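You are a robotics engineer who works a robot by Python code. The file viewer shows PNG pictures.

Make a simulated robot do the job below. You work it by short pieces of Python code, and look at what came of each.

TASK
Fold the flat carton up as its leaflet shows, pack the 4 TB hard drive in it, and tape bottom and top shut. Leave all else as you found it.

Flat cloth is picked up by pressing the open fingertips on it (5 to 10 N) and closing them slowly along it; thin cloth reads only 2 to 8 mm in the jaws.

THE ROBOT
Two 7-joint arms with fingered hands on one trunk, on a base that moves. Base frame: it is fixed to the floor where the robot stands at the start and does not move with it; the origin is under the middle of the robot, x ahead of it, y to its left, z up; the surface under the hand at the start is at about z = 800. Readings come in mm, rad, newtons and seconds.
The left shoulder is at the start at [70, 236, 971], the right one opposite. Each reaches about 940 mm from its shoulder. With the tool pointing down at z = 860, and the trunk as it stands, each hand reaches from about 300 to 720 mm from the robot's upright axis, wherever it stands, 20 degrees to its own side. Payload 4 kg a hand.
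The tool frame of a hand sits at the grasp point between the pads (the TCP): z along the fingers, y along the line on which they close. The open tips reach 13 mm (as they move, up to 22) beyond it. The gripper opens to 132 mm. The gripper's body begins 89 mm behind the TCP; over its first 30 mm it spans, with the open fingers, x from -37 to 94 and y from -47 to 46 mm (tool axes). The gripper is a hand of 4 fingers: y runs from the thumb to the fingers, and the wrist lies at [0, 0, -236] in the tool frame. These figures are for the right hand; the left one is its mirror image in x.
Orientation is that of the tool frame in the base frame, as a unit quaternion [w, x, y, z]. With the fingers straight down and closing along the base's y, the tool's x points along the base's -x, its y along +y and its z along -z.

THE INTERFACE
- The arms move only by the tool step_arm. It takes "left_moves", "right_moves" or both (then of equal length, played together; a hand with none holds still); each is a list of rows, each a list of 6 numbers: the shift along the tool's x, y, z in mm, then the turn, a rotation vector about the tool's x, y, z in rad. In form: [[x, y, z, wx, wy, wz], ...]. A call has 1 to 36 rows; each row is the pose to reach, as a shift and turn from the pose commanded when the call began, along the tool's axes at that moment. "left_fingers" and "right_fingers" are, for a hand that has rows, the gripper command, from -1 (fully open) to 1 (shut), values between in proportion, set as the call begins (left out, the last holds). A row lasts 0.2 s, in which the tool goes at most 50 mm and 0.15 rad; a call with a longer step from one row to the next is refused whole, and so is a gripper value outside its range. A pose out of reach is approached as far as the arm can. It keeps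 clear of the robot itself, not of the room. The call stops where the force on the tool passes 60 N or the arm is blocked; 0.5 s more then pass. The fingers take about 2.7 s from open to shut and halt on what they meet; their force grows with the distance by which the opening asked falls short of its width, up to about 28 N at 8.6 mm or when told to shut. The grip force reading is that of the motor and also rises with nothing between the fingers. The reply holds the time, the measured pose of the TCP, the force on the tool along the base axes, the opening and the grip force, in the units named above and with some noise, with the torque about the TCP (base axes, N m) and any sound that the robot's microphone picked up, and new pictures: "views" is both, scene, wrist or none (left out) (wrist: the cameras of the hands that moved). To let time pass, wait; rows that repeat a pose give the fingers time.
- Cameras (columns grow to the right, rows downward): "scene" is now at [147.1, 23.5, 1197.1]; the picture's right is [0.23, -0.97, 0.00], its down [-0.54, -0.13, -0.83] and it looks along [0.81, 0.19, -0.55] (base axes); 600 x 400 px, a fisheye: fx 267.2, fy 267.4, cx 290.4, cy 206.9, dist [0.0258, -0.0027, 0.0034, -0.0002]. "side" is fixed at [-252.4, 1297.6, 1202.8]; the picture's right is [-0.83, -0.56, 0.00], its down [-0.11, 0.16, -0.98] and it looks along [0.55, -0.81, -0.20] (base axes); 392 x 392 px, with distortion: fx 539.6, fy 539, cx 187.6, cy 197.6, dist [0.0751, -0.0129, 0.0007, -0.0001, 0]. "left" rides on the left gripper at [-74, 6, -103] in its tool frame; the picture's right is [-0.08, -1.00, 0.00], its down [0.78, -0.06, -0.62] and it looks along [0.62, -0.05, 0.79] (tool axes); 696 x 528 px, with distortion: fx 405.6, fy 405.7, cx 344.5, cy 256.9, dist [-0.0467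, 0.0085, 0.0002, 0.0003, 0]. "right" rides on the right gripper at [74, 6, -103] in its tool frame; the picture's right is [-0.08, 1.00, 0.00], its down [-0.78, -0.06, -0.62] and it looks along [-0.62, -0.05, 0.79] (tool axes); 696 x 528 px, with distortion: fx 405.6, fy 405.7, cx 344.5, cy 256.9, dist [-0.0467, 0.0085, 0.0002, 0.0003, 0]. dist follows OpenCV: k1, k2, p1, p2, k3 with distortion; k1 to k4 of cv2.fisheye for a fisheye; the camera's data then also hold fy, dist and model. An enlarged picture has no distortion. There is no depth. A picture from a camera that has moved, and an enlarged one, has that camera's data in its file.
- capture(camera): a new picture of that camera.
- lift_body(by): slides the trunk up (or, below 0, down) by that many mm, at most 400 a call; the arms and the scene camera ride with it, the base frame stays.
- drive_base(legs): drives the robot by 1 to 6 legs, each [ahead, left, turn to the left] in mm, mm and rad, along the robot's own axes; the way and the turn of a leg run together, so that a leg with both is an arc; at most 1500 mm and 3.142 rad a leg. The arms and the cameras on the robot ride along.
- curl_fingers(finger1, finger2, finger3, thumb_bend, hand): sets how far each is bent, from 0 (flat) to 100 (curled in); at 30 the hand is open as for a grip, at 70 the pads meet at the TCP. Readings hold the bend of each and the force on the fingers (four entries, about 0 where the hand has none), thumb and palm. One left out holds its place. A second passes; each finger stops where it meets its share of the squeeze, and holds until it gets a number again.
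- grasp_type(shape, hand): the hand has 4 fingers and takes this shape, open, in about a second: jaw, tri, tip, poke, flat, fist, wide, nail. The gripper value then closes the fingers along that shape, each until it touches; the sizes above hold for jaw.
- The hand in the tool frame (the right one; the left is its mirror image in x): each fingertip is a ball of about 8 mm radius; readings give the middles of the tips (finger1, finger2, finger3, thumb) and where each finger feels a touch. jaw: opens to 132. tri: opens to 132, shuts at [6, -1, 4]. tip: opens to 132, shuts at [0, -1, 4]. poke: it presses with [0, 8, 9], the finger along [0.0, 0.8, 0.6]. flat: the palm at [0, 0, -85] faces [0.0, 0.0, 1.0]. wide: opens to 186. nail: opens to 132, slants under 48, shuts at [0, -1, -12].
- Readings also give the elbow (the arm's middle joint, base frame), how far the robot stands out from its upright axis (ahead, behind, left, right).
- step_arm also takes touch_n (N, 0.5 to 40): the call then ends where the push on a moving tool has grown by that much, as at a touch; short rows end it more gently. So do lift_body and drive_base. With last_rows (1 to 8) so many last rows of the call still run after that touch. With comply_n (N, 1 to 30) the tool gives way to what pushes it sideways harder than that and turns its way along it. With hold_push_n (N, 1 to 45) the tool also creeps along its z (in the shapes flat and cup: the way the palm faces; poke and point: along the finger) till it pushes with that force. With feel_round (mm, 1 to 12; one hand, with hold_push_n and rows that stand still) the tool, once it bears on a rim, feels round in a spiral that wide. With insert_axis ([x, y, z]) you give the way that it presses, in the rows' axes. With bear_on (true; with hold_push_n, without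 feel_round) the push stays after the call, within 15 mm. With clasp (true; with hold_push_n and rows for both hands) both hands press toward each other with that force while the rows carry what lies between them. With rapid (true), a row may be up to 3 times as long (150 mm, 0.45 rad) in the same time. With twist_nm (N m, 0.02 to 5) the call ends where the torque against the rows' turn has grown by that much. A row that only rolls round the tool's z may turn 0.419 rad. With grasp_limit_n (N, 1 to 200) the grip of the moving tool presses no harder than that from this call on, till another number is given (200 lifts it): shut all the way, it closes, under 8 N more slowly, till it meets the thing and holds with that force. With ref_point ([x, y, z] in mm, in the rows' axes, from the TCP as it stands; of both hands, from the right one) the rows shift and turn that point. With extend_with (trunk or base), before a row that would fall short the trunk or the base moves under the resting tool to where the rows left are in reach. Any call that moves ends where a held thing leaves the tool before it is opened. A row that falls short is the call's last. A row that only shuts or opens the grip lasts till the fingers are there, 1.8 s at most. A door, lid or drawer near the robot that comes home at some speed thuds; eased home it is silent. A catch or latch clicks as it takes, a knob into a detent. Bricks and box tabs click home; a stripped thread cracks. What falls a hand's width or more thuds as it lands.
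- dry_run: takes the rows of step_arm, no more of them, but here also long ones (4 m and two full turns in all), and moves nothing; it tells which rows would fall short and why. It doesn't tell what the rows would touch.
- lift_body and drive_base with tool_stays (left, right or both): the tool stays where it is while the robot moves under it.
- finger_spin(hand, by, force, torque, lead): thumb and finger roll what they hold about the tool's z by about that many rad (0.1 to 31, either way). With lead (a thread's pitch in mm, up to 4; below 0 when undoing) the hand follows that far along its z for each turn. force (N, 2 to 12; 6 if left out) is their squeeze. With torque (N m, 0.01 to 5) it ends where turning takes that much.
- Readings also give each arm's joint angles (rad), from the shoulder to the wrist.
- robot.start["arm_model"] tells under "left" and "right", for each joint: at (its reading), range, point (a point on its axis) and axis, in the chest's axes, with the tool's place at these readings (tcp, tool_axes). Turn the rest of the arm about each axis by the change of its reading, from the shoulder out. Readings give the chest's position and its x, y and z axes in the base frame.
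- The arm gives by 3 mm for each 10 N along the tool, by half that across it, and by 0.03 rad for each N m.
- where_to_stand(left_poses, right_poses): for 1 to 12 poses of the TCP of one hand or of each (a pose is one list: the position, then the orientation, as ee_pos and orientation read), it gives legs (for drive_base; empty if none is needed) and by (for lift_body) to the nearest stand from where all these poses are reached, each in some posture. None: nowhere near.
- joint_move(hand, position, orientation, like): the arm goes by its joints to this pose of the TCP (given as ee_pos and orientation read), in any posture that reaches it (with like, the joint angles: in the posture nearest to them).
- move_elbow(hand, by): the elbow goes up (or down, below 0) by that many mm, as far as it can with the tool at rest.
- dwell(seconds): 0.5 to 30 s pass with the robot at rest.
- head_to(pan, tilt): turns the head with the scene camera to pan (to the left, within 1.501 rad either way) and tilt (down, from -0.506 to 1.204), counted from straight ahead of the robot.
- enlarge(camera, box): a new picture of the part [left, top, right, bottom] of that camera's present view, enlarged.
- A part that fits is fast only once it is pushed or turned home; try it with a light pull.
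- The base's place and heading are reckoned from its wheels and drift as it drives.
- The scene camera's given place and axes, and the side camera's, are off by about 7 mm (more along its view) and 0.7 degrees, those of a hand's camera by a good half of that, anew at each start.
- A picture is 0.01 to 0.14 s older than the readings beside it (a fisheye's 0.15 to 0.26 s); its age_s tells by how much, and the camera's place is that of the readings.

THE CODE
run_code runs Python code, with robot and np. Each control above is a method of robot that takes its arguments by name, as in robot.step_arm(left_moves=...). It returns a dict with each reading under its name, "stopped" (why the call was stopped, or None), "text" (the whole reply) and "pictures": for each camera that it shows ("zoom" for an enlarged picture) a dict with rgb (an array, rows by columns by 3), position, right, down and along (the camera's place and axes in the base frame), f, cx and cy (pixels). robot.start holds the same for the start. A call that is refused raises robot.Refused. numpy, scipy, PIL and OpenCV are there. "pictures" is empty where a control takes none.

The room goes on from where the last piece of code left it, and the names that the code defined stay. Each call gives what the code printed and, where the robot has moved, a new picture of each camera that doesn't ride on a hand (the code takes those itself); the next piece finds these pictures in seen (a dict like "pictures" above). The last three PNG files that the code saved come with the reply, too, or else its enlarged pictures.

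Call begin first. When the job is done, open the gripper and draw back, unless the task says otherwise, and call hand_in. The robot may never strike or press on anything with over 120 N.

Request:
begin()

```text
The code runs in /workdir/runs/start0.
time: 0.0
left_ee_pos: [497.1, 358.1, 950.8]
left_orientation: [0.0, -0.001, 1.0, -0.001]
left_force: [-0.3, 0.0, -0.9]
left_wrist_torque: [0.03, -0.01, 0.02]
left_finger_gap: 131.9
left_grip_force: 0.1
left_shape: jaw
left_bend: [30.0, 30.0, 30.0, 30.0]
left_finger forces: [0.1, 0.0, 0.0, 0.0, 0.0, 0.0]
left_fingertips: [[-23.5, 74.5, 5.1], [-0.2, 74.3, 5.4], [23.0, 73.2, 5.2], [-0.1, -75.1, 4.1]]
left_joint angles: [-0.358, 2.557, 0.522, 1.628, -1.422, 0.888, -2.562]
left_elbow: [199.6, 414.5, 1239.7]
right_ee_pos: [520.9, -66.1, 1004.6]
right_orientation: [0.0, 0.0, 1.0, -0.001]
right_force: [0.6, -0.1, -0.1]
right_wrist_torque: [0.01, 0.01, -0.01]
right_finger_gap: 131.9
right_grip_force: 0.0
right_shape: jaw
right_bend: [30.0, 30.0, 30.0, 30.0]
right_finger forces: [0.1, 0.1, 0.0, 0.1, 0.0, 0.0]
right_fingertips: [[22.3, 74.4, 4.7], [-0.1, 73.9, 5.2], [-23.3, 74.1, 5.4], [0.6, -75.3, 4.8]]
right_joint angles: [2.609, 0.051, -2.229, 1.311, -1.461, 1.124, 0.949]
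right_elbow: [262.1, -227.1, 1261.4]
trunk travel left (down, up): [-450.0, 490.0]
robot x, y, heading: [-0.3, -0.6, 0.006]
stands out: [598.0, 288.0, 499.0, 308.0]
chest position: [3.6, 1.1, 970.1]
chest axes: [[1.0, 0.0, -0.0032], [0.0, 1.0, -0.0011], [0.0032, 0.0011, 1.0]]
head pan, tilt: [0.232, 0.579]
at 0 s; pictures: scene, side
```

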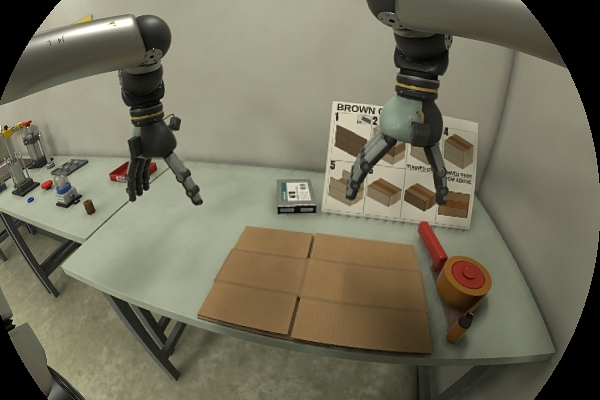

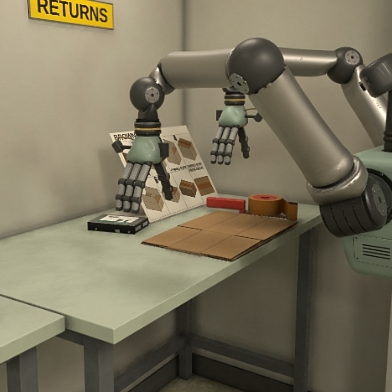

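```python
print(robot.start.keys())
print(robot.start['arm_model'])
import PIL.Image as I
def save(p,name):
    I.fromarray(np.asarray(p['rgb']).astype('uint8')).save(name)
r=robot.capture(camera='right'); save(r['pictures']['right'],'r.png')
r=robot.capture(camera='left'); save(r['pictures']['left'],'l.png')
r=robot.enlarge(camera='scene',box=[315,90,490,240]); save(r['pictures']['zoom'],'z.png')
print(r['text'])
```

```text
dict_keys(['stopped', 'text', 'time', 'left_ee_pos', 'left_orientation', 'left_force', 'left_wrist_torque', 'left_finger_gap', 'left_grip_force', 'left_shape', 'left_bend', 'left_finger forces', 'left_fingertips', 'left_joint angles', 'left_elbow', 'right_ee_pos', 'right_orientation', 'right_force', 'right_wrist_torque', 'right_finger_gap', 'right_grip_force', 'right_shape', 'right_bend', 'right_finger forces', 'right_fingertips', 'right_joint angles', 'right_elbow', 'trunk travel left (down, up)', 'robot x, y, heading', 'stands out', 'chest position', 'chest axes', 'head pan, tilt', 'pictures', 'arm_model'])
{'left': {'at': [-0.35832, 2.55603, 0.52116, 1.62787, -1.42314, 0.88785, -2.56267], 'range': [[-1.15192, 2.96706], [-0.40143, 2.56563], [-2.56563, 2.56563], [0.03491, 2.51327], [-1.46608, 1.46608], [-2.00713, 2.00713], [-3.00197, 3.00197]], 'point': [[66.9, 161.2, 0.7], [66.9, 234.4, 0.8], [97.1, 291.9, 82.3], [196.1, 413.0, 271.0], [456.4, 304.7, 270.7], [490.0, 355.7, 221.4], [490.3, 355.8, 166.4]], 'axis': [[0.0, -1.0, -0.0011], [0.9376, 0.0004, -0.3477], [-0.2898, -0.5517, -0.7821], [0.3002, 0.7235, -0.6216], [-0.3411, -0.5272, -0.7783], [-0.8369, 0.5473, -0.004], [-0.0056, -0.0013, 1.0]], 'slides': [False, False, False, False, False, False, False], 'tcp': [491.3, 356.0, -14.9], 'tool_axes': [[-1.0, 0.0003, -0.0056], [0.0003, 1.0, 0.0013],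 [0.0056, 0.0013, -1.0]]}, 'right': {'at': [2.60874, 0.05044, -2.22913, 1.31144, -1.46136, 1.12329, 0.94928], 'range': [[-1.15192, 2.96706], [-0.40143, 2.56563], [-2.56563, 2.56563], [0.03491, 2.51327], [-1.46608, 1.46608], [-2.00713, 2.00713], [-3.00197, 3.00197]], 'point': [[66.9, -163.4, 0.3], [66.9, -236.6, 0.2], [119.5, -242.0, 90.0], [259.4, -229.7, 291.0], [455.0, -27.3, 307.1], [512.7, -68.5, 273.5], [513.0, -68.5, 218.5]], 'axis': [[0.0, -1.0, -0.0011], [0.863, 0.0006, -0.5052], [0.5046, -0.0515, 0.8618], [-0.667, 0.6106, 0.427], [0.3471, -0.2524, 0.9032], [0.5825, 0.8128, 0.0033], [0.0052, 0.0004, -1.0]], 'slides': [False, False, False, False, False, False, False], 'tcp': [513.9, -68.4, 37.1], 'tool_axes': [[-1.0, 0.0003, -0.0052], [0.0003, 1.0, 0.0004], [0.0052, 0.0004, -1.0]]}}
2.53 times; it has an f, cx and cy of its own
at 0 s; pictures: r.png, l.png, z.png
```

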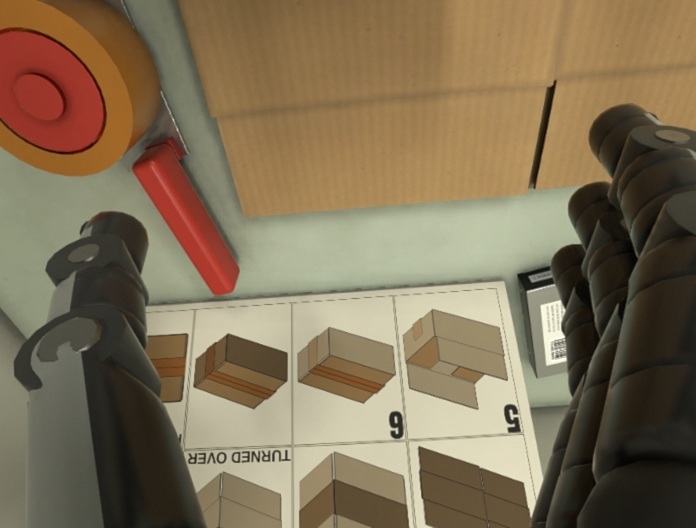

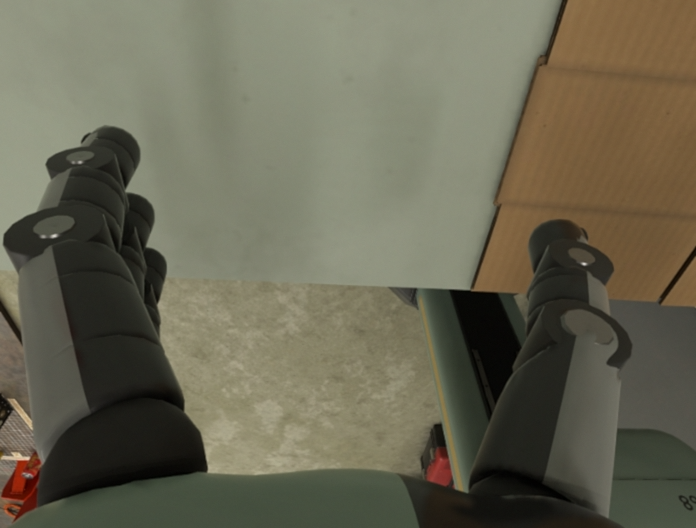

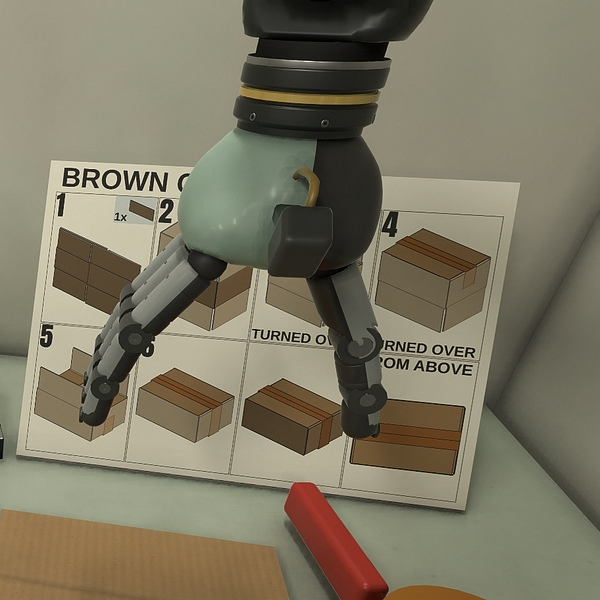

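```python
import numpy as np, cv2, time
from scipy.spatial.transform import Rotation as Rot, Slerp
np.set_printoptions(precision=1,suppress=True,linewidth=160)
S={'last':robot.start}
def q2R(q): return Rot.from_quat([q[1],q[2],q[3],q[0]]).as_matrix()
def R2q(R):
    q=Rot.from_matrix(R).as_quat(); return [float(q[3]),float(q[0]),float(q[1]),float(q[2])]
def upd(r):
    if 'left_ee_pos' in r: S['last']=r
    return r
def pose(h):
    r=S['last']; return np.array(r[h+'_ee_pos'],float), q2R(r[h+'_orientation'])
def brief(r=None,hs=('left','right')):
    r=r or S['last']
    print('t',r['time'],'stopped:',r.get('stopped'))
    for h in hs:
        R=q2R(r[h+'_orientation'])
        print(h,'p',r[h+'_ee_pos'],'z',np.round(R[:,2],2).tolist(),'y',np.round(R[:,1],2).tolist(),'F',r[h+'_force'],'gap',r[h+'_finger_gap'],'ff',r[h+'_finger forces'])
    for l in r['text'].split('\n'):
        if any(k in l.lower() for k in ['sound','heard','short','thud','click','microph']): print('  !',l)
def frame(z,y):
    z=np.array(z,float); z/=np.linalg.norm(z); y=np.array(y,float); y=y-z*(y@z); y/=np.linalg.norm(y)
    return np.column_stack([np.cross(y,z),y,z])
def interp(p0,R0,wps,step=40,astep=0.13):
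    out=[]; p,R=p0,R0
    for (p1,R1) in wps:
        p1=np.array(p1,float) if p1 is not None else p; R1=R if R1 is None else R1
        rv=Rot.from_matrix(R.T@R1).as_rotvec()
        n=max(1,int(np.ceil(max(np.linalg.norm(p1-p)/step,np.linalg.norm(rv)/astep))))
        for i in range(1,n+1):
            out.append((p+(p1-p)*i/n, R@Rot.from_rotvec(rv*i/n).as_matrix()))
        p,R=p1,R1
    return out
def torows(p0,R0,path):
    return [[float(v) for v in list(R0.T@(p-p0))+list(Rot.from_matrix(R0.T@R).as_rotvec())] for p,R in path]
robot.dwell(seconds=0.5)
r=upd(robot.step_arm(right_moves=[[0,0,0,0,0,0]],views='none'))
print(r['text'])
p,R=pose('right')
rows=torows(p,R,interp(p,R,[([470,-280,1100],None)]))
print(robot.dry_run(right_moves=rows)['text'])
```

```text
time: 1.4
left_ee_pos: [497.4, 357.8, 950.7]
left_orientation: [-0.001, -0.001, 1.0, -0.001]
left_force: [-0.1, -0.3, -0.3]
left_mean force: [0.03, 0.53, -0.05]
left_wrist_torque: [-0.02, -0.03, -0.03]
left_finger_gap: 131.9
left_grip_force: 0.0
left_shape: jaw
left_bend: [30.0, 30.0, 30.0, 30.0]
left_finger forces: [0.1, 0.1, 0.0, 0.1, 0.0, 0.1]
left_fingertips: [[-23.5, 74.5, 5.1], [-0.2, 74.3, 5.4], [23.0, 73.2, 5.2], [-0.1, -75.1, 4.1]]
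left_joint angles: [-0.36, 2.557, 0.52, 1.625, -1.422, 0.89, -2.564]
left_elbow: [199.7, 413.8, 1240.9]
right_ee_pos: [519.9, -66.9, 1004.8]
right_orientation: [0.0, 0.0, 1.0, -0.002]
right_force: [0.2, -0.9, 0.0]
right_mean force: [0.02, -0.14, 0.02]
right_wrist_torque: [-0.04, -0.02, -0.02]
right_finger_gap: 131.9
right_grip_force: 0.1
right_shape: jaw
right_bend: [30.0, 30.0, 30.0, 30.0]
right_finger forces: [0.1, 0.1, 0.0, 0.1, 0.0, 0.0]
right_fingertips: [[22.3, 74.4, 4.7], [-0.1, 73.9, 5.2], [-23.3, 74.1, 5.4], [0.6, -75.3, 4.8]]
right_joint angles: [2.611, 0.054, -2.227, 1.316, -1.464, 1.122, 0.949]
right_elbow: [261.7, -229.9, 1259.9]
right joints allow a turn about the tool's z of: [1.92, -4.363]
trunk travel left (down, up): [-450.0, 490.0]
robot x, y, heading: [-0.3, -0.6, 0.006]
stands out: [598.0, 288.0, 498.0, 308.0]
chest position: [3.6, 1.1, 970.1]
chest axes: [[1.0, 0.0, -0.0032], [0.0, 1.0, -0.0011], [0.0032, 0.0011, 1.0]]
head pan, tilt: [0.232, 0.579]
right hand would fall short: row 4, 5, 6 (row 4: joint 3, 5 at its end (1 is at the shoulder); short by 22.0 mm and 0.0 rad; the last pose is in reach with the trunk moved by 50.0 mm; with extend_with the robot looks for a place from which the rows are in reach)
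right fingertips at the last pose, as now bent (base frame): [[446.0, -207.0, 1094.0], [469.0, -207.0, 1094.0], [492.0, -207.0, 1094.0], [469.0, -356.0, 1095.0]]
at 1 s; pictures: scene, side
```

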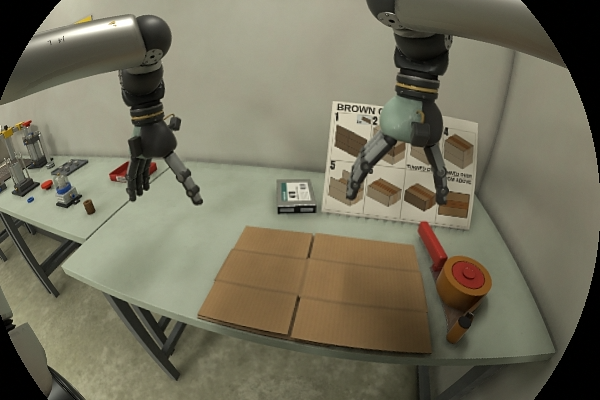

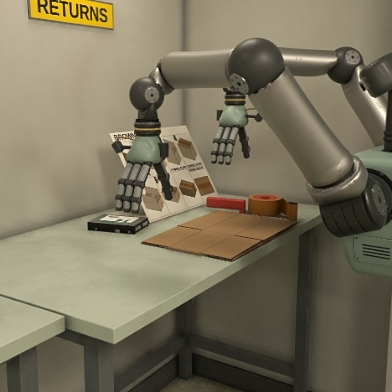

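```python
for k,v in seen.items(): print(k,{a:b for a,b in v.items() if a!='rgb'})
def ray(p,uv):
    uv=np.array(uv,float).reshape(-1,1,2)
    K=np.array([[p['f'],0,p['cx']],[0,p.get('fy',p['f']),p['cy']],[0,0,1]],float)
    d=p.get('dist')
    if d is None: n=cv2.undistortPoints(uv,K,None)
    elif 'fish' in str(p.get('model','')): n=cv2.fisheye.undistortPoints(uv,K,np.array(d,float))
    else: n=cv2.undistortPoints(uv,K,np.array(d,float))
    n=n.reshape(-1,2)
    M=np.array([p['right'],p['down'],p['along']],float)
    D=np.column_stack([n,np.ones(len(n))])@M
    return D/np.linalg.norm(D,axis=1,keepdims=True)
def onz(p,uv,z=800):
    D=ray(p,uv); o=np.array(p['position'],float)
    return o+D*((z-o[2])/D[:,2])[:,None]
def onplane(p,uv,pt,n):
    D=ray(p,uv); o=np.array(p['position'],float); n=np.array(n,float)
    return o+D*(((np.array(pt)-o)@n)/(D@n))[:,None]
def proj(p,P):
    P=np.array(P,float).reshape(-1,3); M=np.array([p['right'],p['down'],p['along']],float)
    C=(P-np.array(p['position']))@M.T
    K=np.array([[p['f'],0,p['cx']],[0,p.get('fy',p['f']),p['cy']],[0,0,1]],float)
    d=p.get('dist')
    if d is not None and 'fish' in str(p.get('model','')):
        u,_=cv2.fisheye.projectPoints(C.reshape(-1,1,3),np.zeros(3),np.zeros(3),K,np.array(d,float))
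    else: u,_=cv2.projectPoints(C,np.zeros(3),np.zeros(3),K,None if d is None else np.array(d,float))
    return u.reshape(-1,2)
def tri(obs):
    A=np.zeros((3,3)); b=np.zeros(3); L=[]
    for p,uv in obs:
        d=ray(p,uv)[0]; o=np.array(p['position'],float); M=np.eye(3)-np.outer(d,d); A+=M; b+=M@o; L.append((M,o))
    x=np.linalg.solve(A,b); return x,[round(float(np.linalg.norm(M@(x-o))),1) for M,o in L]
sc=seen['scene']
print('carton',onz(sc,[(198,317),(247,226),(414,244),(431,352),(292,338),(313,233)],803))
print('table',onz(sc,[(62,267),(554,353),(475,192),(150,160)],800))
print('leaflet',onz(sc,[(321,212),(470,229)],800))
print('drive',onz(sc,[(277,214),(316,213)],800))
print('gun',onz(sc,[(422,225),(440,268),(465,272),(455,340)],830))
```

```text
scene {'position': array([ 147.1,   23.4, 1197.1]), 'right': array([ 0.2, -1. ,  0. ]), 'down': array([-0.5, -0.1, -0.8]), 'along': array([ 0.8,  0.2, -0.6]), 'f': 267.2, 'cx': 290.4, 'cy': 206.9, 'fy': 267.4, 'dist': array([ 0., -0.,  0., -0.]), 'model': 'fisheye', 'age_s': 0.22}
side {'position': array([-252.4, 1297.6, 1202.8]), 'right': array([-0.8, -0.6,  0. ]), 'down': array([-0.1,  0.2, -1. ]), 'along': array([ 0.6, -0.8, -0.2]), 'f': 539.6, 'cx': 187.6, 'cy': 197.6, 'fy': 539.0, 'dist': array([ 0.1, -0. ,  0. , -0. ,  0. ]), 'model': 'radial', 'age_s': 0.074}
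carton [[ 351.8  237.6  803. ]
 [ 622.   244.5  803. ]
 [ 641.5 -158.8  803. ]
 [ 363.4 -161.3  803. ]
 [ 357.5   70.4  803. ]
 [ 632.8   83.8  803. ]]
table [[ 340.1  649.6  800. ]
 [ 356.3 -444.8  800. ]
 [ 976.8 -451.   800. ]
 [ 946.4  822.8  800. ]]
leaflet [[ 728.    78.   800. ]
 [ 739.8 -344.6  800. ]]
drive [[692.5 188.2 800. ]
 [720.4  90.2 800. ]]
gun [[ 685.  -178.5  830. ]
 [ 540.1 -195.2  830. ]
 [ 535.5 -253.2  830. ]
 [ 372.5 -194.8  830. ]]
at 1 s; pictures: none, as the robot has not moved
```

```python
np.set_printoptions(precision=3,suppress=True,linewidth=160)
CMD={}
def move(h,wps,step=40,astep=0.13,fingers=None,check=True,show=True,**kw):
    p0,R0=pose(h)
    path=interp(p0,R0,wps,step,astep)
    r=None
    while path:
        p0,R0=pose(h)
        ch,path=path[:36],path[36:]
        rows=torows(p0,R0,ch)
        if check:
            t=robot.dry_run(**{h+'_moves':rows})['text']
            if 'would fall short' in t:
                print('DRY:',t); return None
        a={h+'_moves':rows}
        if fingers is not None: a[h+'_fingers']=fingers
        r=upd(robot.step_arm(**a,**kw))
        if r['stopped']: break
    if show: brief(r,(h,))
    return r
move('right',[([480,110,1010],None)])
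r=robot.enlarge(camera='scene',box=[315,90,490,240]); save(r['pictures']['zoom'],'z.png')
r=robot.enlarge(camera='scene',box=[325,105,405,170]); save(r['pictures']['zoom'],'z1.png')
r=robot.enlarge(camera='scene',box=[400,115,480,185]); save(r['pictures']['zoom'],'z2.png')
```

```text
t 3.9 stopped: None
right p [479.4, 106.6, 1008.2] z [0.0, -0.0, -1.0] y [0.0, 1.0, -0.0] F [0.2, -0.3, 0.5] gap 131.9 ff [0.0, 0.0, 0.0, 0.0, 0.0, 0.0]
at 4 s; pictures: scene, side, z.png, z1.png, z2.png
```

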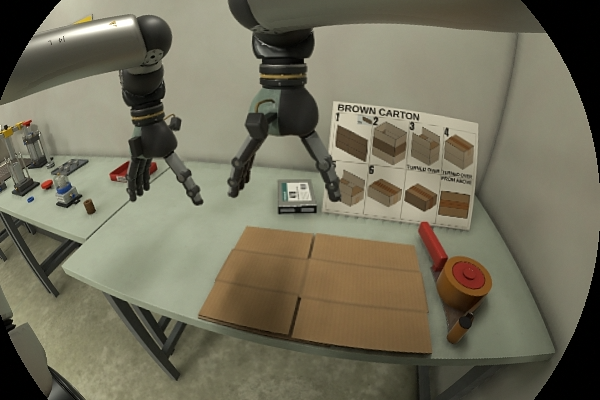

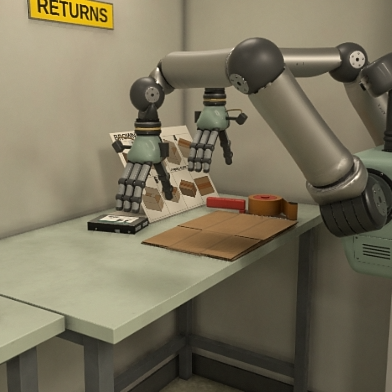

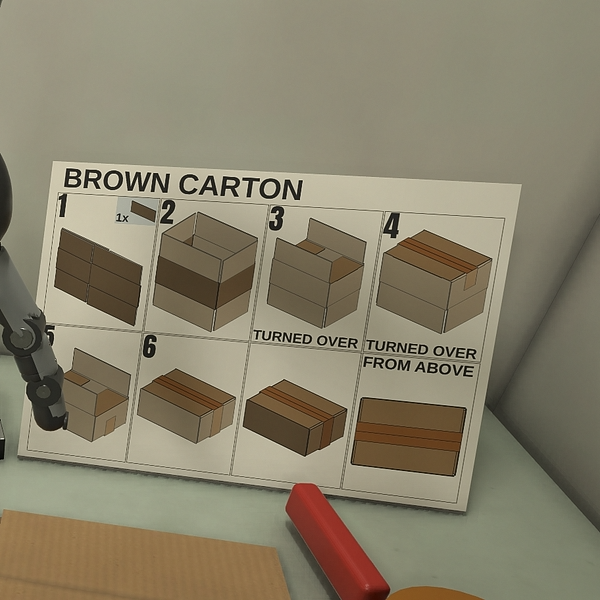

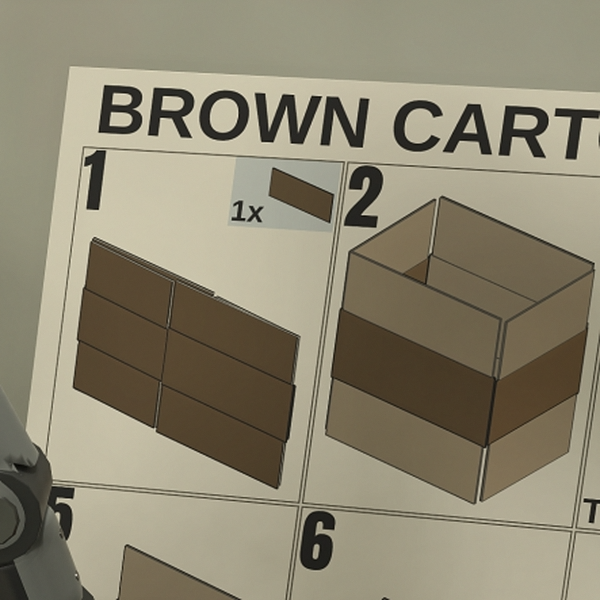

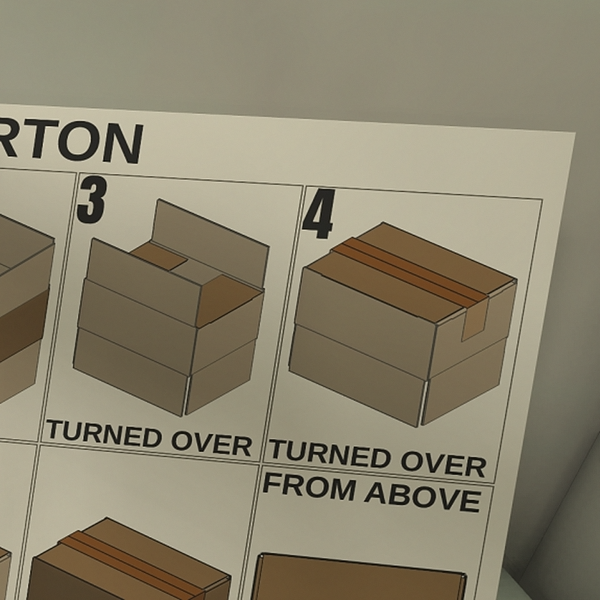

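```python
def zoom(cam,box,name):
    r=robot.enlarge(camera=cam,box=[int(b) for b in box]); p=r['pictures']['zoom']; save(p,name); return p
def cap(cam,name=None):
    r=robot.capture(camera=cam); p=r['pictures'][cam]
    if name: save(p,name)
    return p
zg=zoom('scene',[395,215,525,350],'z.png')
zs=zoom('side',[195,175,305,240],'z1.png')
pr=cap('right','r.png')
```

```text
at 4 s; pictures: z.png, z1.png, r.png
```

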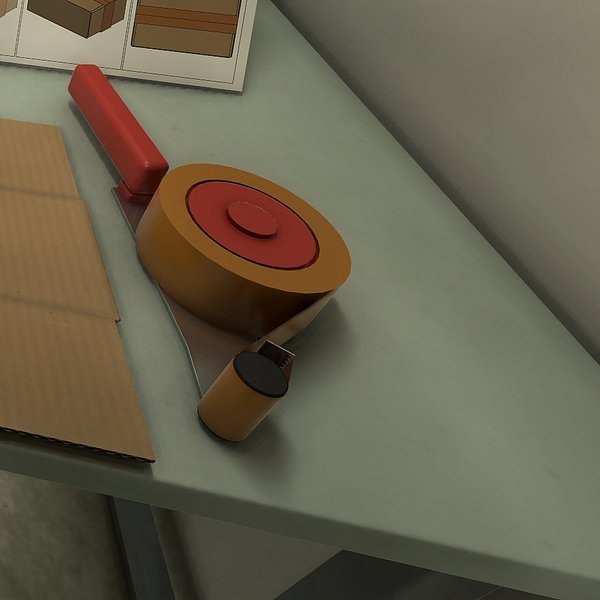

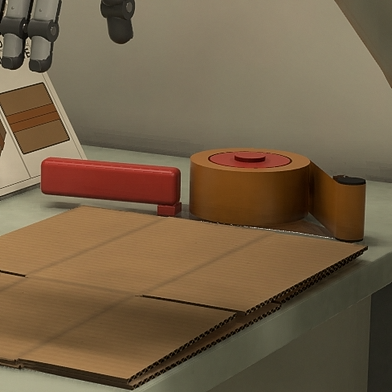

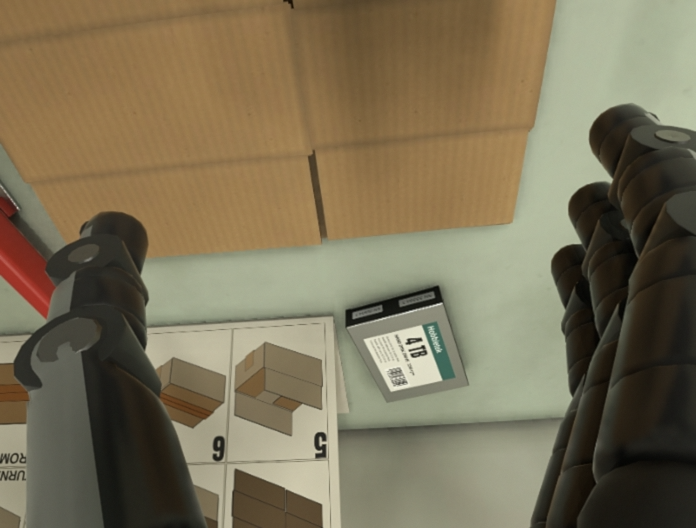

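```python
AM=robot.start['arm_model']
def chest(r=None):
    r=r or S['last']; return np.array(r['chest position'],float), np.array(r['chest axes'],float).T
def fk_c(h,q,full=False):
    m=AM[h]; Rr=np.eye(3); t=np.zeros(3); pts=[]; axs=[]
    for i in range(7):
        a=np.array(m['axis'][i]); a=a/np.linalg.norm(a); p=np.array(m['point'][i])
        pts.append(Rr@p+t); axs.append(Rr@a)
        th=q[i]-m['at'][i]; Kx=np.array([[0,-a[2],a[1]],[a[2],0,-a[0]],[-a[1],a[0],0]])
        Ri=np.eye(3)+np.sin(th)*Kx+(1-np.cos(th))*Kx@Kx
        t=Rr@(p-Ri@p)+t; Rr=Rr@Ri
    P=Rr@np.array(m['tcp'])+t; R=Rr@np.array(m['tool_axes']).T
    return (P,R,np.array(pts),np.array(axs)) if full else (P,R)
def fk(h,q,ch=None):
    c,Rc=ch or chest(); P,R=fk_c(h,q); return c+Rc@P,Rc@R
for h in ('left','right'):
    print(fk(h,S['last'][h+'_joint angles'])[0],S['last'][h+'_ee_pos'])
r=upd(robot.lift_body(by=250)); brief()
r=upd(robot.head_to(pan=0.0,tilt=0.95)); print(r['text'])
```

```text
[495.215 355.199 953.661] [497.9, 357.5, 950.6]
[ 476.908  105.425 1010.211] [479.4, 106.6, 1008.2]
t 7.4 stopped: None
left p [499.7, 358.0, 1200.1] z [-0.0, -0.0, -1.0] y [-0.0, 1.0, -0.0] F [0.0, 0.3, 0.9] gap 131.9 ff [0.0, 0.1, 0.0, 0.0, 0.0, 0.1]
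right p [480.5, 107.1, 1259.0] z [-0.0, -0.0, -1.0] y [-0.0, 1.0, -0.0] F [-0.7, 0.2, -0.2] gap 131.9 ff [0.0, 0.0, 0.0, 0.0, 0.0, 0.0]
time: 8.7
left_ee_pos: [497.7, 358.6, 1201.4]
left_orientation: [-0.001, -0.001, 1.0, -0.001]
left_force: [-0.6, 0.1, 0.4]
left_wrist_torque: [0.01, 0.0, 0.02]
left_finger_gap: 131.9
left_grip_force: 0.2
left_shape: jaw
left_bend: [30.0, 30.0, 30.0, 30.0]
left_finger forces: [0.1, 0.1, 0.1, 0.0, 0.0, 0.0]
left_fingertips: [[-23.5, 74.5, 5.1], [-0.2, 74.3, 5.4], [23.0, 73.2, 5.2], [-0.1, -75.1, 4.1]]
left_joint angles: [-0.358, 2.559, 0.522, 1.625, -1.426, 0.892, -2.564]
left_elbow: [201.1, 413.8, 1489.5]
right_ee_pos: [480.0, 107.0, 1259.5]
right_orientation: [0.0, 0.0, 1.0, -0.002]
right_force: [-0.3, -0.2, 0.0]
right_wrist_torque: [0.02, 0.0, -0.03]
right_finger_gap: 131.9
right_grip_force: 0.0
right_shape: jaw
right_bend: [30.0, 30.0, 30.0, 30.0]
right_finger forces: [0.0, 0.0, 0.1, 0.0, 0.1, 0.0]
right_fingertips: [[22.3, 74.4, 4.7], [-0.1, 73.9, 5.2], [-23.3, 74.1, 5.4], [0.6, -75.3, 4.8]]
right_joint angles: [2.74, -0.284, -2.3, 1.215, -0.808, 1.401, 1.642]
right_elbow: [215.8, -117.3, 1510.9]
trunk travel left (down, up): [-700.0, 240.0]
robot x, y, heading: [-0.3, -0.6, 0.006]
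stands out: [598.0, 288.0, 499.0, 305.0]
chest position: [3.2, 2.4, 1219.5]
chest axes: [[1.0, 0.0, -0.003], [0.0, 1.0, -0.0018], [0.003, 0.0018, 1.0]]
head pan, tilt: [0.0, 0.951]
at 9 s; pictures: scene, side
```

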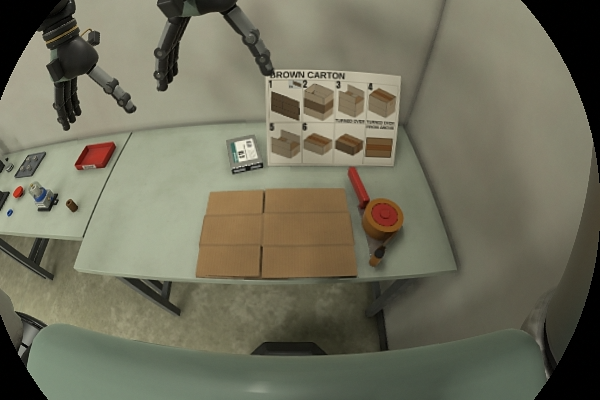

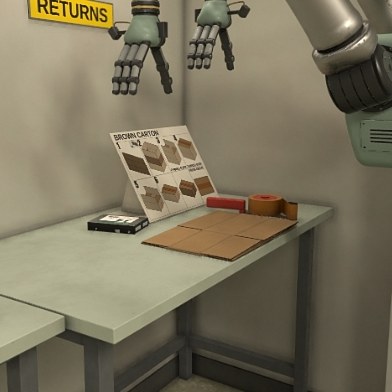

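```python
sc0=seen['scene']
z1=zoom('scene',[262,112,340,170],'z1.png')
z2=zoom('scene',[335,160,425,275],'z2.png')
z3=zoom('scene',[185,150,375,300],'z3.png')
```

```text
at 9 s; pictures: z1.png, z2.png, z3.png
```

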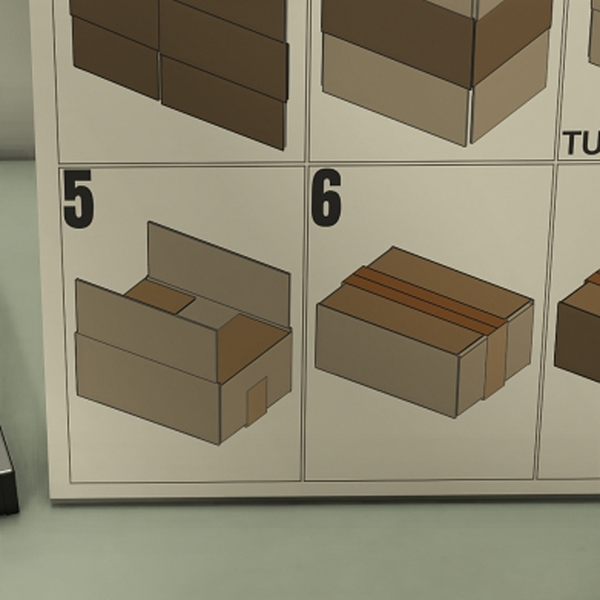

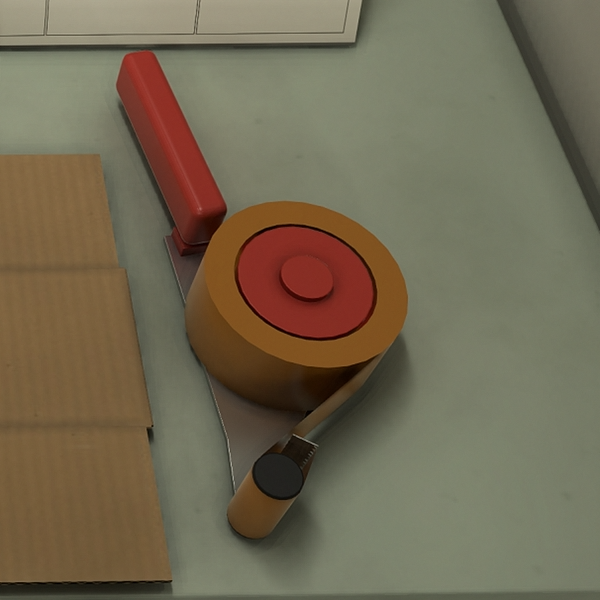

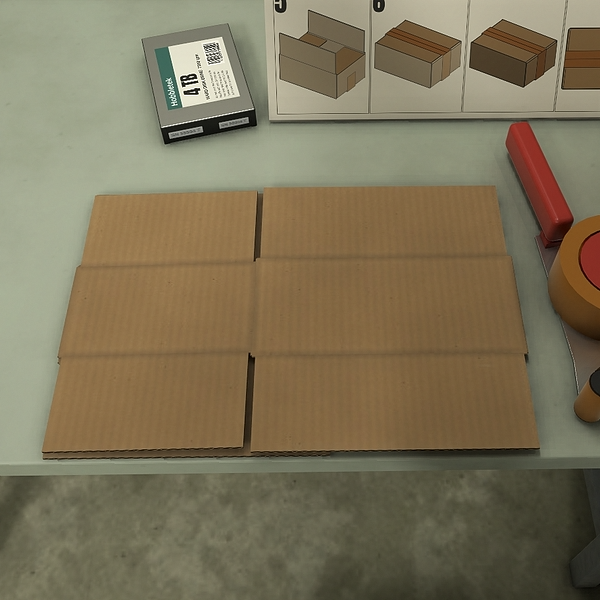

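```python
np.set_printoptions(precision=1,suppress=True)
print('carton',onz(z3,[(95,195),(257,191),(264,187),(495,186),(77,266),(255,259),(511,256),(58,356),(250,354),(528,356),(43,452),(243,447),(251,451),(539,449)],808))
print('table edge',onz(z3,[(0,464),(600,458)],800))
print('drive top',onz(z3,[(142,38),(228,24),(256,108),(161,127)],826))
print('leaflet',onz(z3,[(270,121),(590,120)],800))
print('gun', onz(z2,[(306,277),(278,475)],855), onz(z2,[(137,55),(208,215)],845))
from scipy.optimize import least_squares
def ik(h,P,R,q0,ch=None,margin=0.05,iters=60,wq=0.0):
    c,Rc=ch or chest(); Pc=Rc.T@(np.array(P,float)-c); Rt=Rc.T@R
    rg=np.array(AM[h]['range']); lo=rg[:,0]+margin; hi=rg[:,1]-margin
    q=np.clip(np.array(q0,float),lo,hi)
    for it in range(iters):
        p,Rr,pts,axs=fk_c(h,q,True)
        e=np.r_[(Pc-p)/300,Rot.from_matrix(Rt@Rr.T).as_rotvec()]
        if np.linalg.norm(e)<1e-3: break
        J=np.vstack([np.cross(axs,p-pts).T/300,axs.T])
        free=np.ones(7,bool)
        for k in range(3):
            Jf=J*free
            dq=Jf.T@np.linalg.solve(Jf@Jf.T+1e-3*np.eye(6),e)
            bad=((q<=lo+1e-6)&(dq<0))|((q>=hi-1e-6)&(dq>0))
            if not (bad&free).any(): break
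            free&=~bad
        m=np.abs(dq).max()
        if m>0.4: dq*=0.4/m
        q=np.clip(q+dq,lo,hi)
    p,Rr,pts,axs=fk_c(h,q,True)
    e=np.r_[(Pc-p)/300,Rot.from_matrix(Rt@Rr.T).as_rotvec()]
    return q,np.linalg.norm(e),c+Rc@pts[3]
def qmargin(h,q):
    rg=np.array(AM[h]['range']); return float(np.min(np.minimum(q-rg[:,0],rg[:,1]-q)))
def ik_all(h,P,R,ch=None,n=30,seed=0):
    rng=np.random.default_rng(seed); rg=np.array(AM[h]['range']); out=[]
    for i in range(n):
        q,e,el=ik(h,P,R,rng.uniform(rg[:,0],rg[:,1]),ch)
        if e<3e-3: out.append((qmargin(h,q),q,el))
    out.sort(key=lambda t:-t[0]); return out
DOWN=frame([0,0,-1],[0,1,0])
t0=time.time()
for h,P in (('right',[450,-230,1000]),('left',[480,300,900])):
    for m,q,el in ik_all(h,P,DOWN)[:8]: print(h,round(m,2),np.round(q,2).tolist(),el)
print(time.time()-t0)
```

```text
carton [[ 615.2  240.8  808. ]
 [ 620.6   80.   808. ]
 [ 625.8   73.3  808. ]
 [ 627.5 -158.5  808. ]
 [ 530.6  242.4  808. ]
 [ 538.8   77.1  808. ]
 [ 542.6 -163.6  808. ]
 [ 437.7  240.9  808. ]
 [ 439.8   75.5  808. ]
 [ 438.2 -164.7  808. ]
 [ 352.7  235.3  808. ]
 [ 356.9   75.8  808. ]
 [ 353.7   69.1  808. ]
 [ 355.5 -161.7  808. ]]
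table edge [[ 345.7  270.7  800. ]
 [ 351.1 -212.   800. ]]
drive top [[828.5 221.3 826. ]
 [853.  125.7 826. ]
 [718.1  85.4 826. ]
 [690.6 181.8 826. ]]
leaflet [[ 724.5   72.7  800. ]
 [ 726.7 -274.9  800. ]]
gun [[ 505.5 -246.2  855. ]
 [ 391.3 -208.4  855. ]] [[ 676.8 -181.5  845. ]
 [ 553.9 -204.6  845. ]]
right 0.17 [-0.82, 2.39, 0.91, 2.13, -1.2, 0.39, 1.28] [ 281.8 -452.2 1391.2]
right 0.15 [-0.79, 2.41, 0.87, 2.14, -1.16, 0.4, 1.29] [ 279.2 -447.7 1399.8]
right 0.06 [2.51, 0.61, -2.51, 2.16, -0.93, 0.45, 1.34] [ 265.8 -417.6 1442.9]
right 0.05 [-0.65, 2.51, 0.66, 2.15, -0.96, 0.45, 1.33] [ 267.5 -422.1 1437.7]
right 0.05 [-1.03, 2.31, 1.2, 2.11, -1.42, 0.32, 1.24] [ 296.2 -470.1 1341.9]
right 0.05 [-0.65, 2.52, 0.66, 2.15, -0.96, 0.45, 1.33] [ 267.4 -421.9 1438. ]
right 0.05 [-0.65, 2.52, 0.66, 2.15, -0.96, 0.45, 1.33] [ 267.4 -421.9 1438. ]
right 0.05 [-0.65, 2.52, 0.66, 2.15, -0.96, 0.45, 1.33] [ 267.4 -421.9 1438. ]
left 0.08 [1.81, 0.96, -1.91, 1.94, -1.39, 0.08, -2.17] [ 290.1  503.9 1262.7]
left 0.06 [1.79, 0.96, -1.88, 1.94, -1.41, 0.07, -2.18] [ 290.   504.8 1257.7]
left 0.05 [1.78, 0.96, -1.87, 1.94, -1.41, 0.07, -2.18] [ 290.   504.9 1257. ]
left 0.05 [-1.1, 2.26, 0.91, 1.97, -1.2, 0.16, -2.13] [ 291.9  490.2 1310.2]
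left 0.05 [-0.81, 2.52, 0.41, 2.01, -0.76, 0.29, -1.99] [ 299.6  430.3 1397.2]
2.5821292400360107
at 9 s; pictures: none, as the robot has not moved
```

```python
z4=zoom('scene',[340,90,560,380],'z1.png')
z5=zoom('scene',[50,100,290,340],'z2.png')
```

```text
at 9 s; pictures: z1.png, z2.png
```

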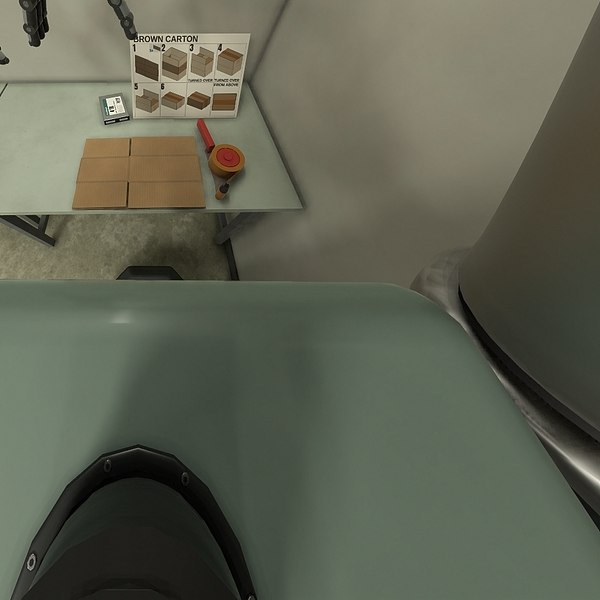

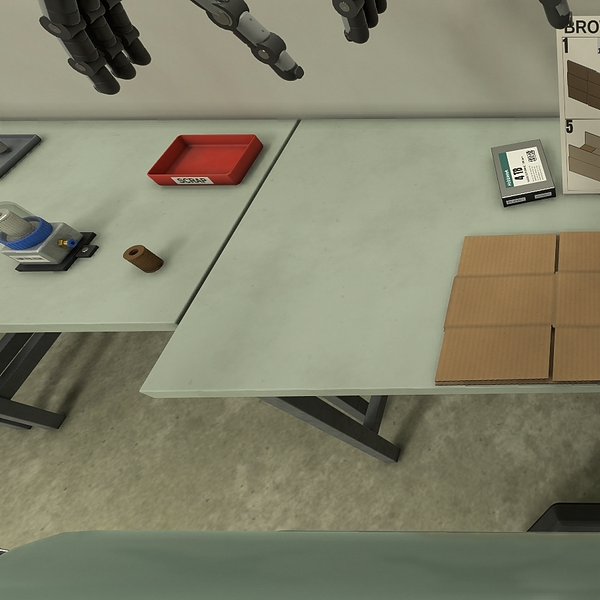

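```python
print('wall floor',onz(z4,[(232,245),(240,280)],0))
print('table',onz(z4,[(303,208),(247,83)],800),onz(z5,[(140,391),(299,121),(178,322)],800))
CAM={'right':(np.array([74,6,-103.]),np.array([[-0.08,1,0],[-0.78,-0.06,-0.62],[-0.62,-0.05,0.79]])),
     'left':(np.array([-74,6,-103.]),np.array([[-0.08,-1,0],[0.78,-0.06,-0.62],[0.62,-0.05,0.79]]))}
def ik_opt(h,P,R,q0,ch=None,n=25):
    q,e,el=ik(h,P,R,q0,ch)
    if e>3e-3: return q,e,el
    rg=np.array(AM[h]['range'])
    for i in range(n):
        p,Rr,pts,axs=fk_c(h,q,True); J=np.vstack([np.cross(axs,p-pts).T/300,axs.T])
        nv=np.linalg.svd(J)[2][-1]
        g=1/(q-rg[:,0]+.02)**3-1/(rg[:,1]-q+.02)**3
        s=np.sign(g@nv)*0.12*(0.9**i)
        q2,e2,el2=ik(h,P,R,q+s*nv,ch)
        if e2<3e-3: q,e,el=q2,e2,el2
    return q,e,el
def best(h,P,R,ch=None,n=12,k=3):
    out=[]
    for m,q,el in ik_all(h,P,R,ch,n=n):
        q,e,el=ik_opt(h,P,R,q,ch)
        if not any(np.abs(q-o[1]).max()<0.3 for o in out): out.append((qmargin(h,q),q,el))
    out.sort(key=lambda t:-t[0]); return out[:k]
def CH(x,y,z,th=0): return (np.array([x,y,z],float),Rot.from_euler('z',th).as_matrix())
for zc in (1100,1220,1340,1450):
  for h,P in (('right',[500,-230,900]),('right',[500,0,900])):
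    for m,q,el in best(h,P,DOWN,CH(0,0,zc)): print(zc,P,round(m,2),np.round(q,2).tolist(),el)
```

```text
wall floor [[ 409.7 -509.6    0. ]
 [ 222.4 -513.7    0. ]]
table [[ 356.  -456.9  800. ]
 [ 955.  -447.1  800. ]] [[340.9 651.9 800. ]
 [945.5 667.6 800. ]
 [449.7 658.8 800. ]]
1100 [500, -230, 900] 0.11 [-0.91, 2.46, 1.0, 1.91, -1.29, 0.44, 1.14] [ 302.  -435.5 1264.1]
1220 [500, -230, 900] 0.06 [-1.08, 2.5, 0.83, 1.91, -1.05, 0.24, 1.19] [ 334.2 -425.2 1341.3]
1340 [500, -230, 900] 0.38 [1.65, 0.67, -2.11, 1.75, -1.08, -0.02, 1.06] [ 355.4 -432.5 1347.1]
1340 [500, 0, 900] 0.41 [1.64, 0.07, -2.1, 1.51, -1.05, 0.1, 1.44] [ 415.6 -234.8 1348.8]
1450 [500, -230, 900] 0.46 [1.33, 0.63, -1.98, 1.51, -1.01, -0.16, 0.88] [ 353.6 -416.6 1366.3]
1450 [500, -230, 900] 0.27 [0.14, -0.05, 0.12, 1.59, -0.44, -1.74, -1.25] [ 146.6 -221.1 1111. ]
1450 [500, 0, 900] 0.26 [0.3, -0.14, -0.62, 1.33, 0.61, -1.68, -1.55] [ 194.6 -168.6 1132.8]
1450 [500, 0, 900] 0.23 [0.28, -0.17, -0.34, 1.34, -0.55, -1.68, -0.64] [ 191.3 -166.8 1131.9]
at 9 s; pictures: none, as the robot has not moved
```

```python
r=upd(robot.drive_base(legs=[[0,150,0]])); print(r['stopped'],r['robot x, y, heading'])
r=upd(robot.lift_body(by=100)); print(r['chest position'])
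def simulate(h,path,q0=None):
    q=np.array(S['last'][h+'_joint angles'] if q0 is None else q0); out=[]
    for p,R in path:
        q,e,el=ik(h,p,R,q); out.append((q,e,el))
    return out
p,R=pose('right')
path=interp(p,R,[([400,-100,1100],None),([330,-220,980],None)])
print(robot.dry_run(right_moves=torows(p,R,path))['text'])
for q,e,el in simulate('right',path)[::3]: print(np.round(q,2).tolist(),round(e,3),el)
```

```text
None [1.3, 153.2, 0.003]
[4.5, 155.4, 1317.9]
every row is in reach
right fingertips at the last pose, as now bent (base frame): [[309.0, -147.0, 974.0], [332.0, -147.0, 974.0], [355.0, -147.0, 974.0], [332.0, -296.0, 975.0]]
[2.73, -0.18, -2.25, 1.37, -0.85, 1.29, 1.64] 0.0 [ 224.7    5.2 1619.7]
[2.7, 0.11, -2.2, 1.78, -0.86, 1.0, 1.67] 0.0 [ 238.5  -93.4 1624.4]
[2.68, 0.33, -2.3, 2.07, -0.84, 0.79, 1.65] 0.0 [ 238.9 -171.5 1610.8]
[2.68, 0.52, -2.49, 2.27, -0.84, 0.58, 1.52] 0.0 [ 232.  -237.5 1585.8]
[2.54, 0.87, -2.52, 2.37, -1.09, 0.32, 1.29] 0.0 [ 226.7 -334.9 1500.6]
[2.39, 1.27, -2.51, 2.4, -1.32, 0.04, 1.03] 0.0 [ 172.7 -407.4 1389.2]
at 12 s; pictures: scene, side
```

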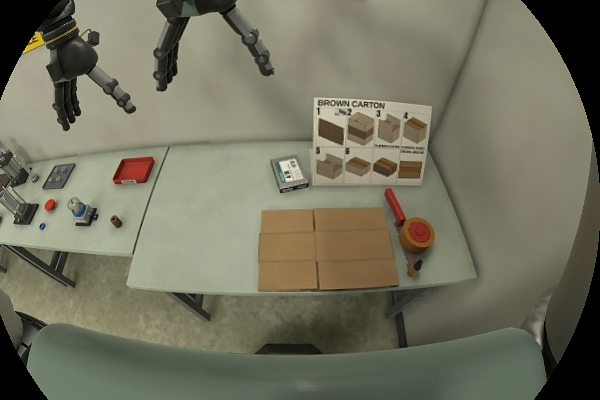

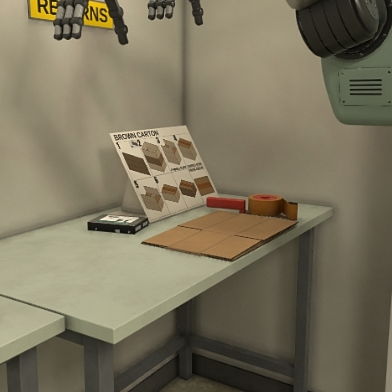

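```python
def plan(h,wps,every=4,**kw):
    p,R=pose(h); path=interp(p,R,wps,**kw)
    sim=simulate(h,path)
    for q,e,el in sim[::every]+[sim[-1]]: print(np.round(q,2).tolist(),round(e,3),el)
    pp=path if len(path)<=36 else [path[int(i)] for i in np.linspace(0,len(path)-1,36)]
    print(robot.dry_run(**{h+'_moves':torows(p,R,pp)})['text'])
Rv=frame([0,-0.62,-0.79],[-1,0,0])
plan('right',[([480,-50,1100],frame([0,-.3,-.95],[-1,0,0])),([460,-225,960],Rv)])
```

```text
[2.73, -0.24, -2.31, 1.31, -0.77, 1.36, 1.55] 0.0 [ 222.9   23.1 1614.9]
[2.74, -0.12, -2.46, 1.64, -0.57, 1.18, 1.14] 0.0 [ 227.1  -17.8 1624.1]
[2.65, -0.02, -2.52, 1.85, -0.72, 0.91, 0.51] 0.0 [ 258.5  -55.7 1611.9]
[2.46, 0.18, -2.52, 2.0, -0.95, 0.54, -0.09] 0.0 [ 308.4 -125.1 1570.8]
[2.13, 0.34, -2.52, 2.01, -1.26, 0.14, -0.17] 0.0 [ 367.6 -179.6 1474.6]
[1.95, 0.42, -2.51, 1.94, -1.39, -0.06, -0.2] 0.0 [ 383.  -206.5 1413.5]
every row is in reach
right fingertips at the last pose, as now bent (base frame): [[388.0, -247.0, 969.0], [388.0, -229.0, 955.0], [388.0, -211.0, 941.0], [537.0, -228.0, 956.0]]
at 12 s; pictures: scene, side
```

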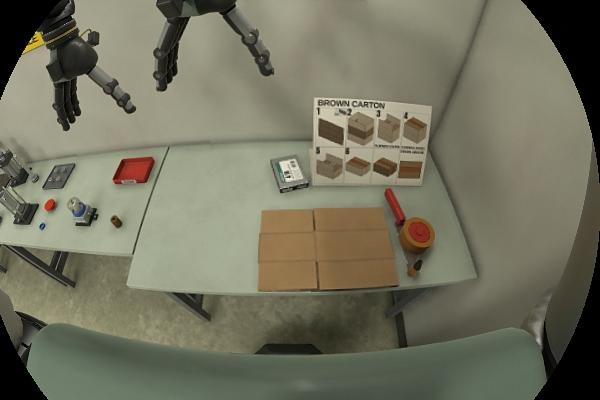

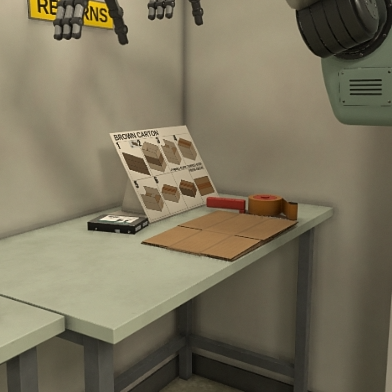

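```python
move('right',[([480,-50,1100],frame([0,-.3,-.95],[-1,0,0])),([500,-225,1000],Rv)])
print(S['last']['right_elbow'],S['last']['right_joint angles'])
g1=cap('right','g1.png')
move('right',[([400,-215,930],Rv)])
g2=cap('right','g2.png')
g2z=zoom('right',[230,140,470,380],'g2z.png')
```

```text
t 16.8 stopped: None
right p [502.3, -226.6, 999.6] z [0.0, -0.62, -0.79] y [-1.0, 0.0, -0.0] F [0.4, 0.4, 0.9] gap 131.9 ff [0.1, 0.1, 0.1, 0.0, 0.0, 0.1]
[377.6, -190.8, 1448.3] [2.051, 0.363, -2.566, 1.848, -1.34, 0.058, -0.305]
t 18.6 stopped: None
right p [401.0, -212.5, 931.6] z [0.0, -0.62, -0.79] y [-1.0, -0.0, 0.0] F [0.0, -0.4, 0.2] gap 131.9 ff [0.1, 0.0, 0.0, 0.0, 0.0, 0.1]
at 19 s; pictures: scene, side, g1.png, g2.png, g2z.png
```

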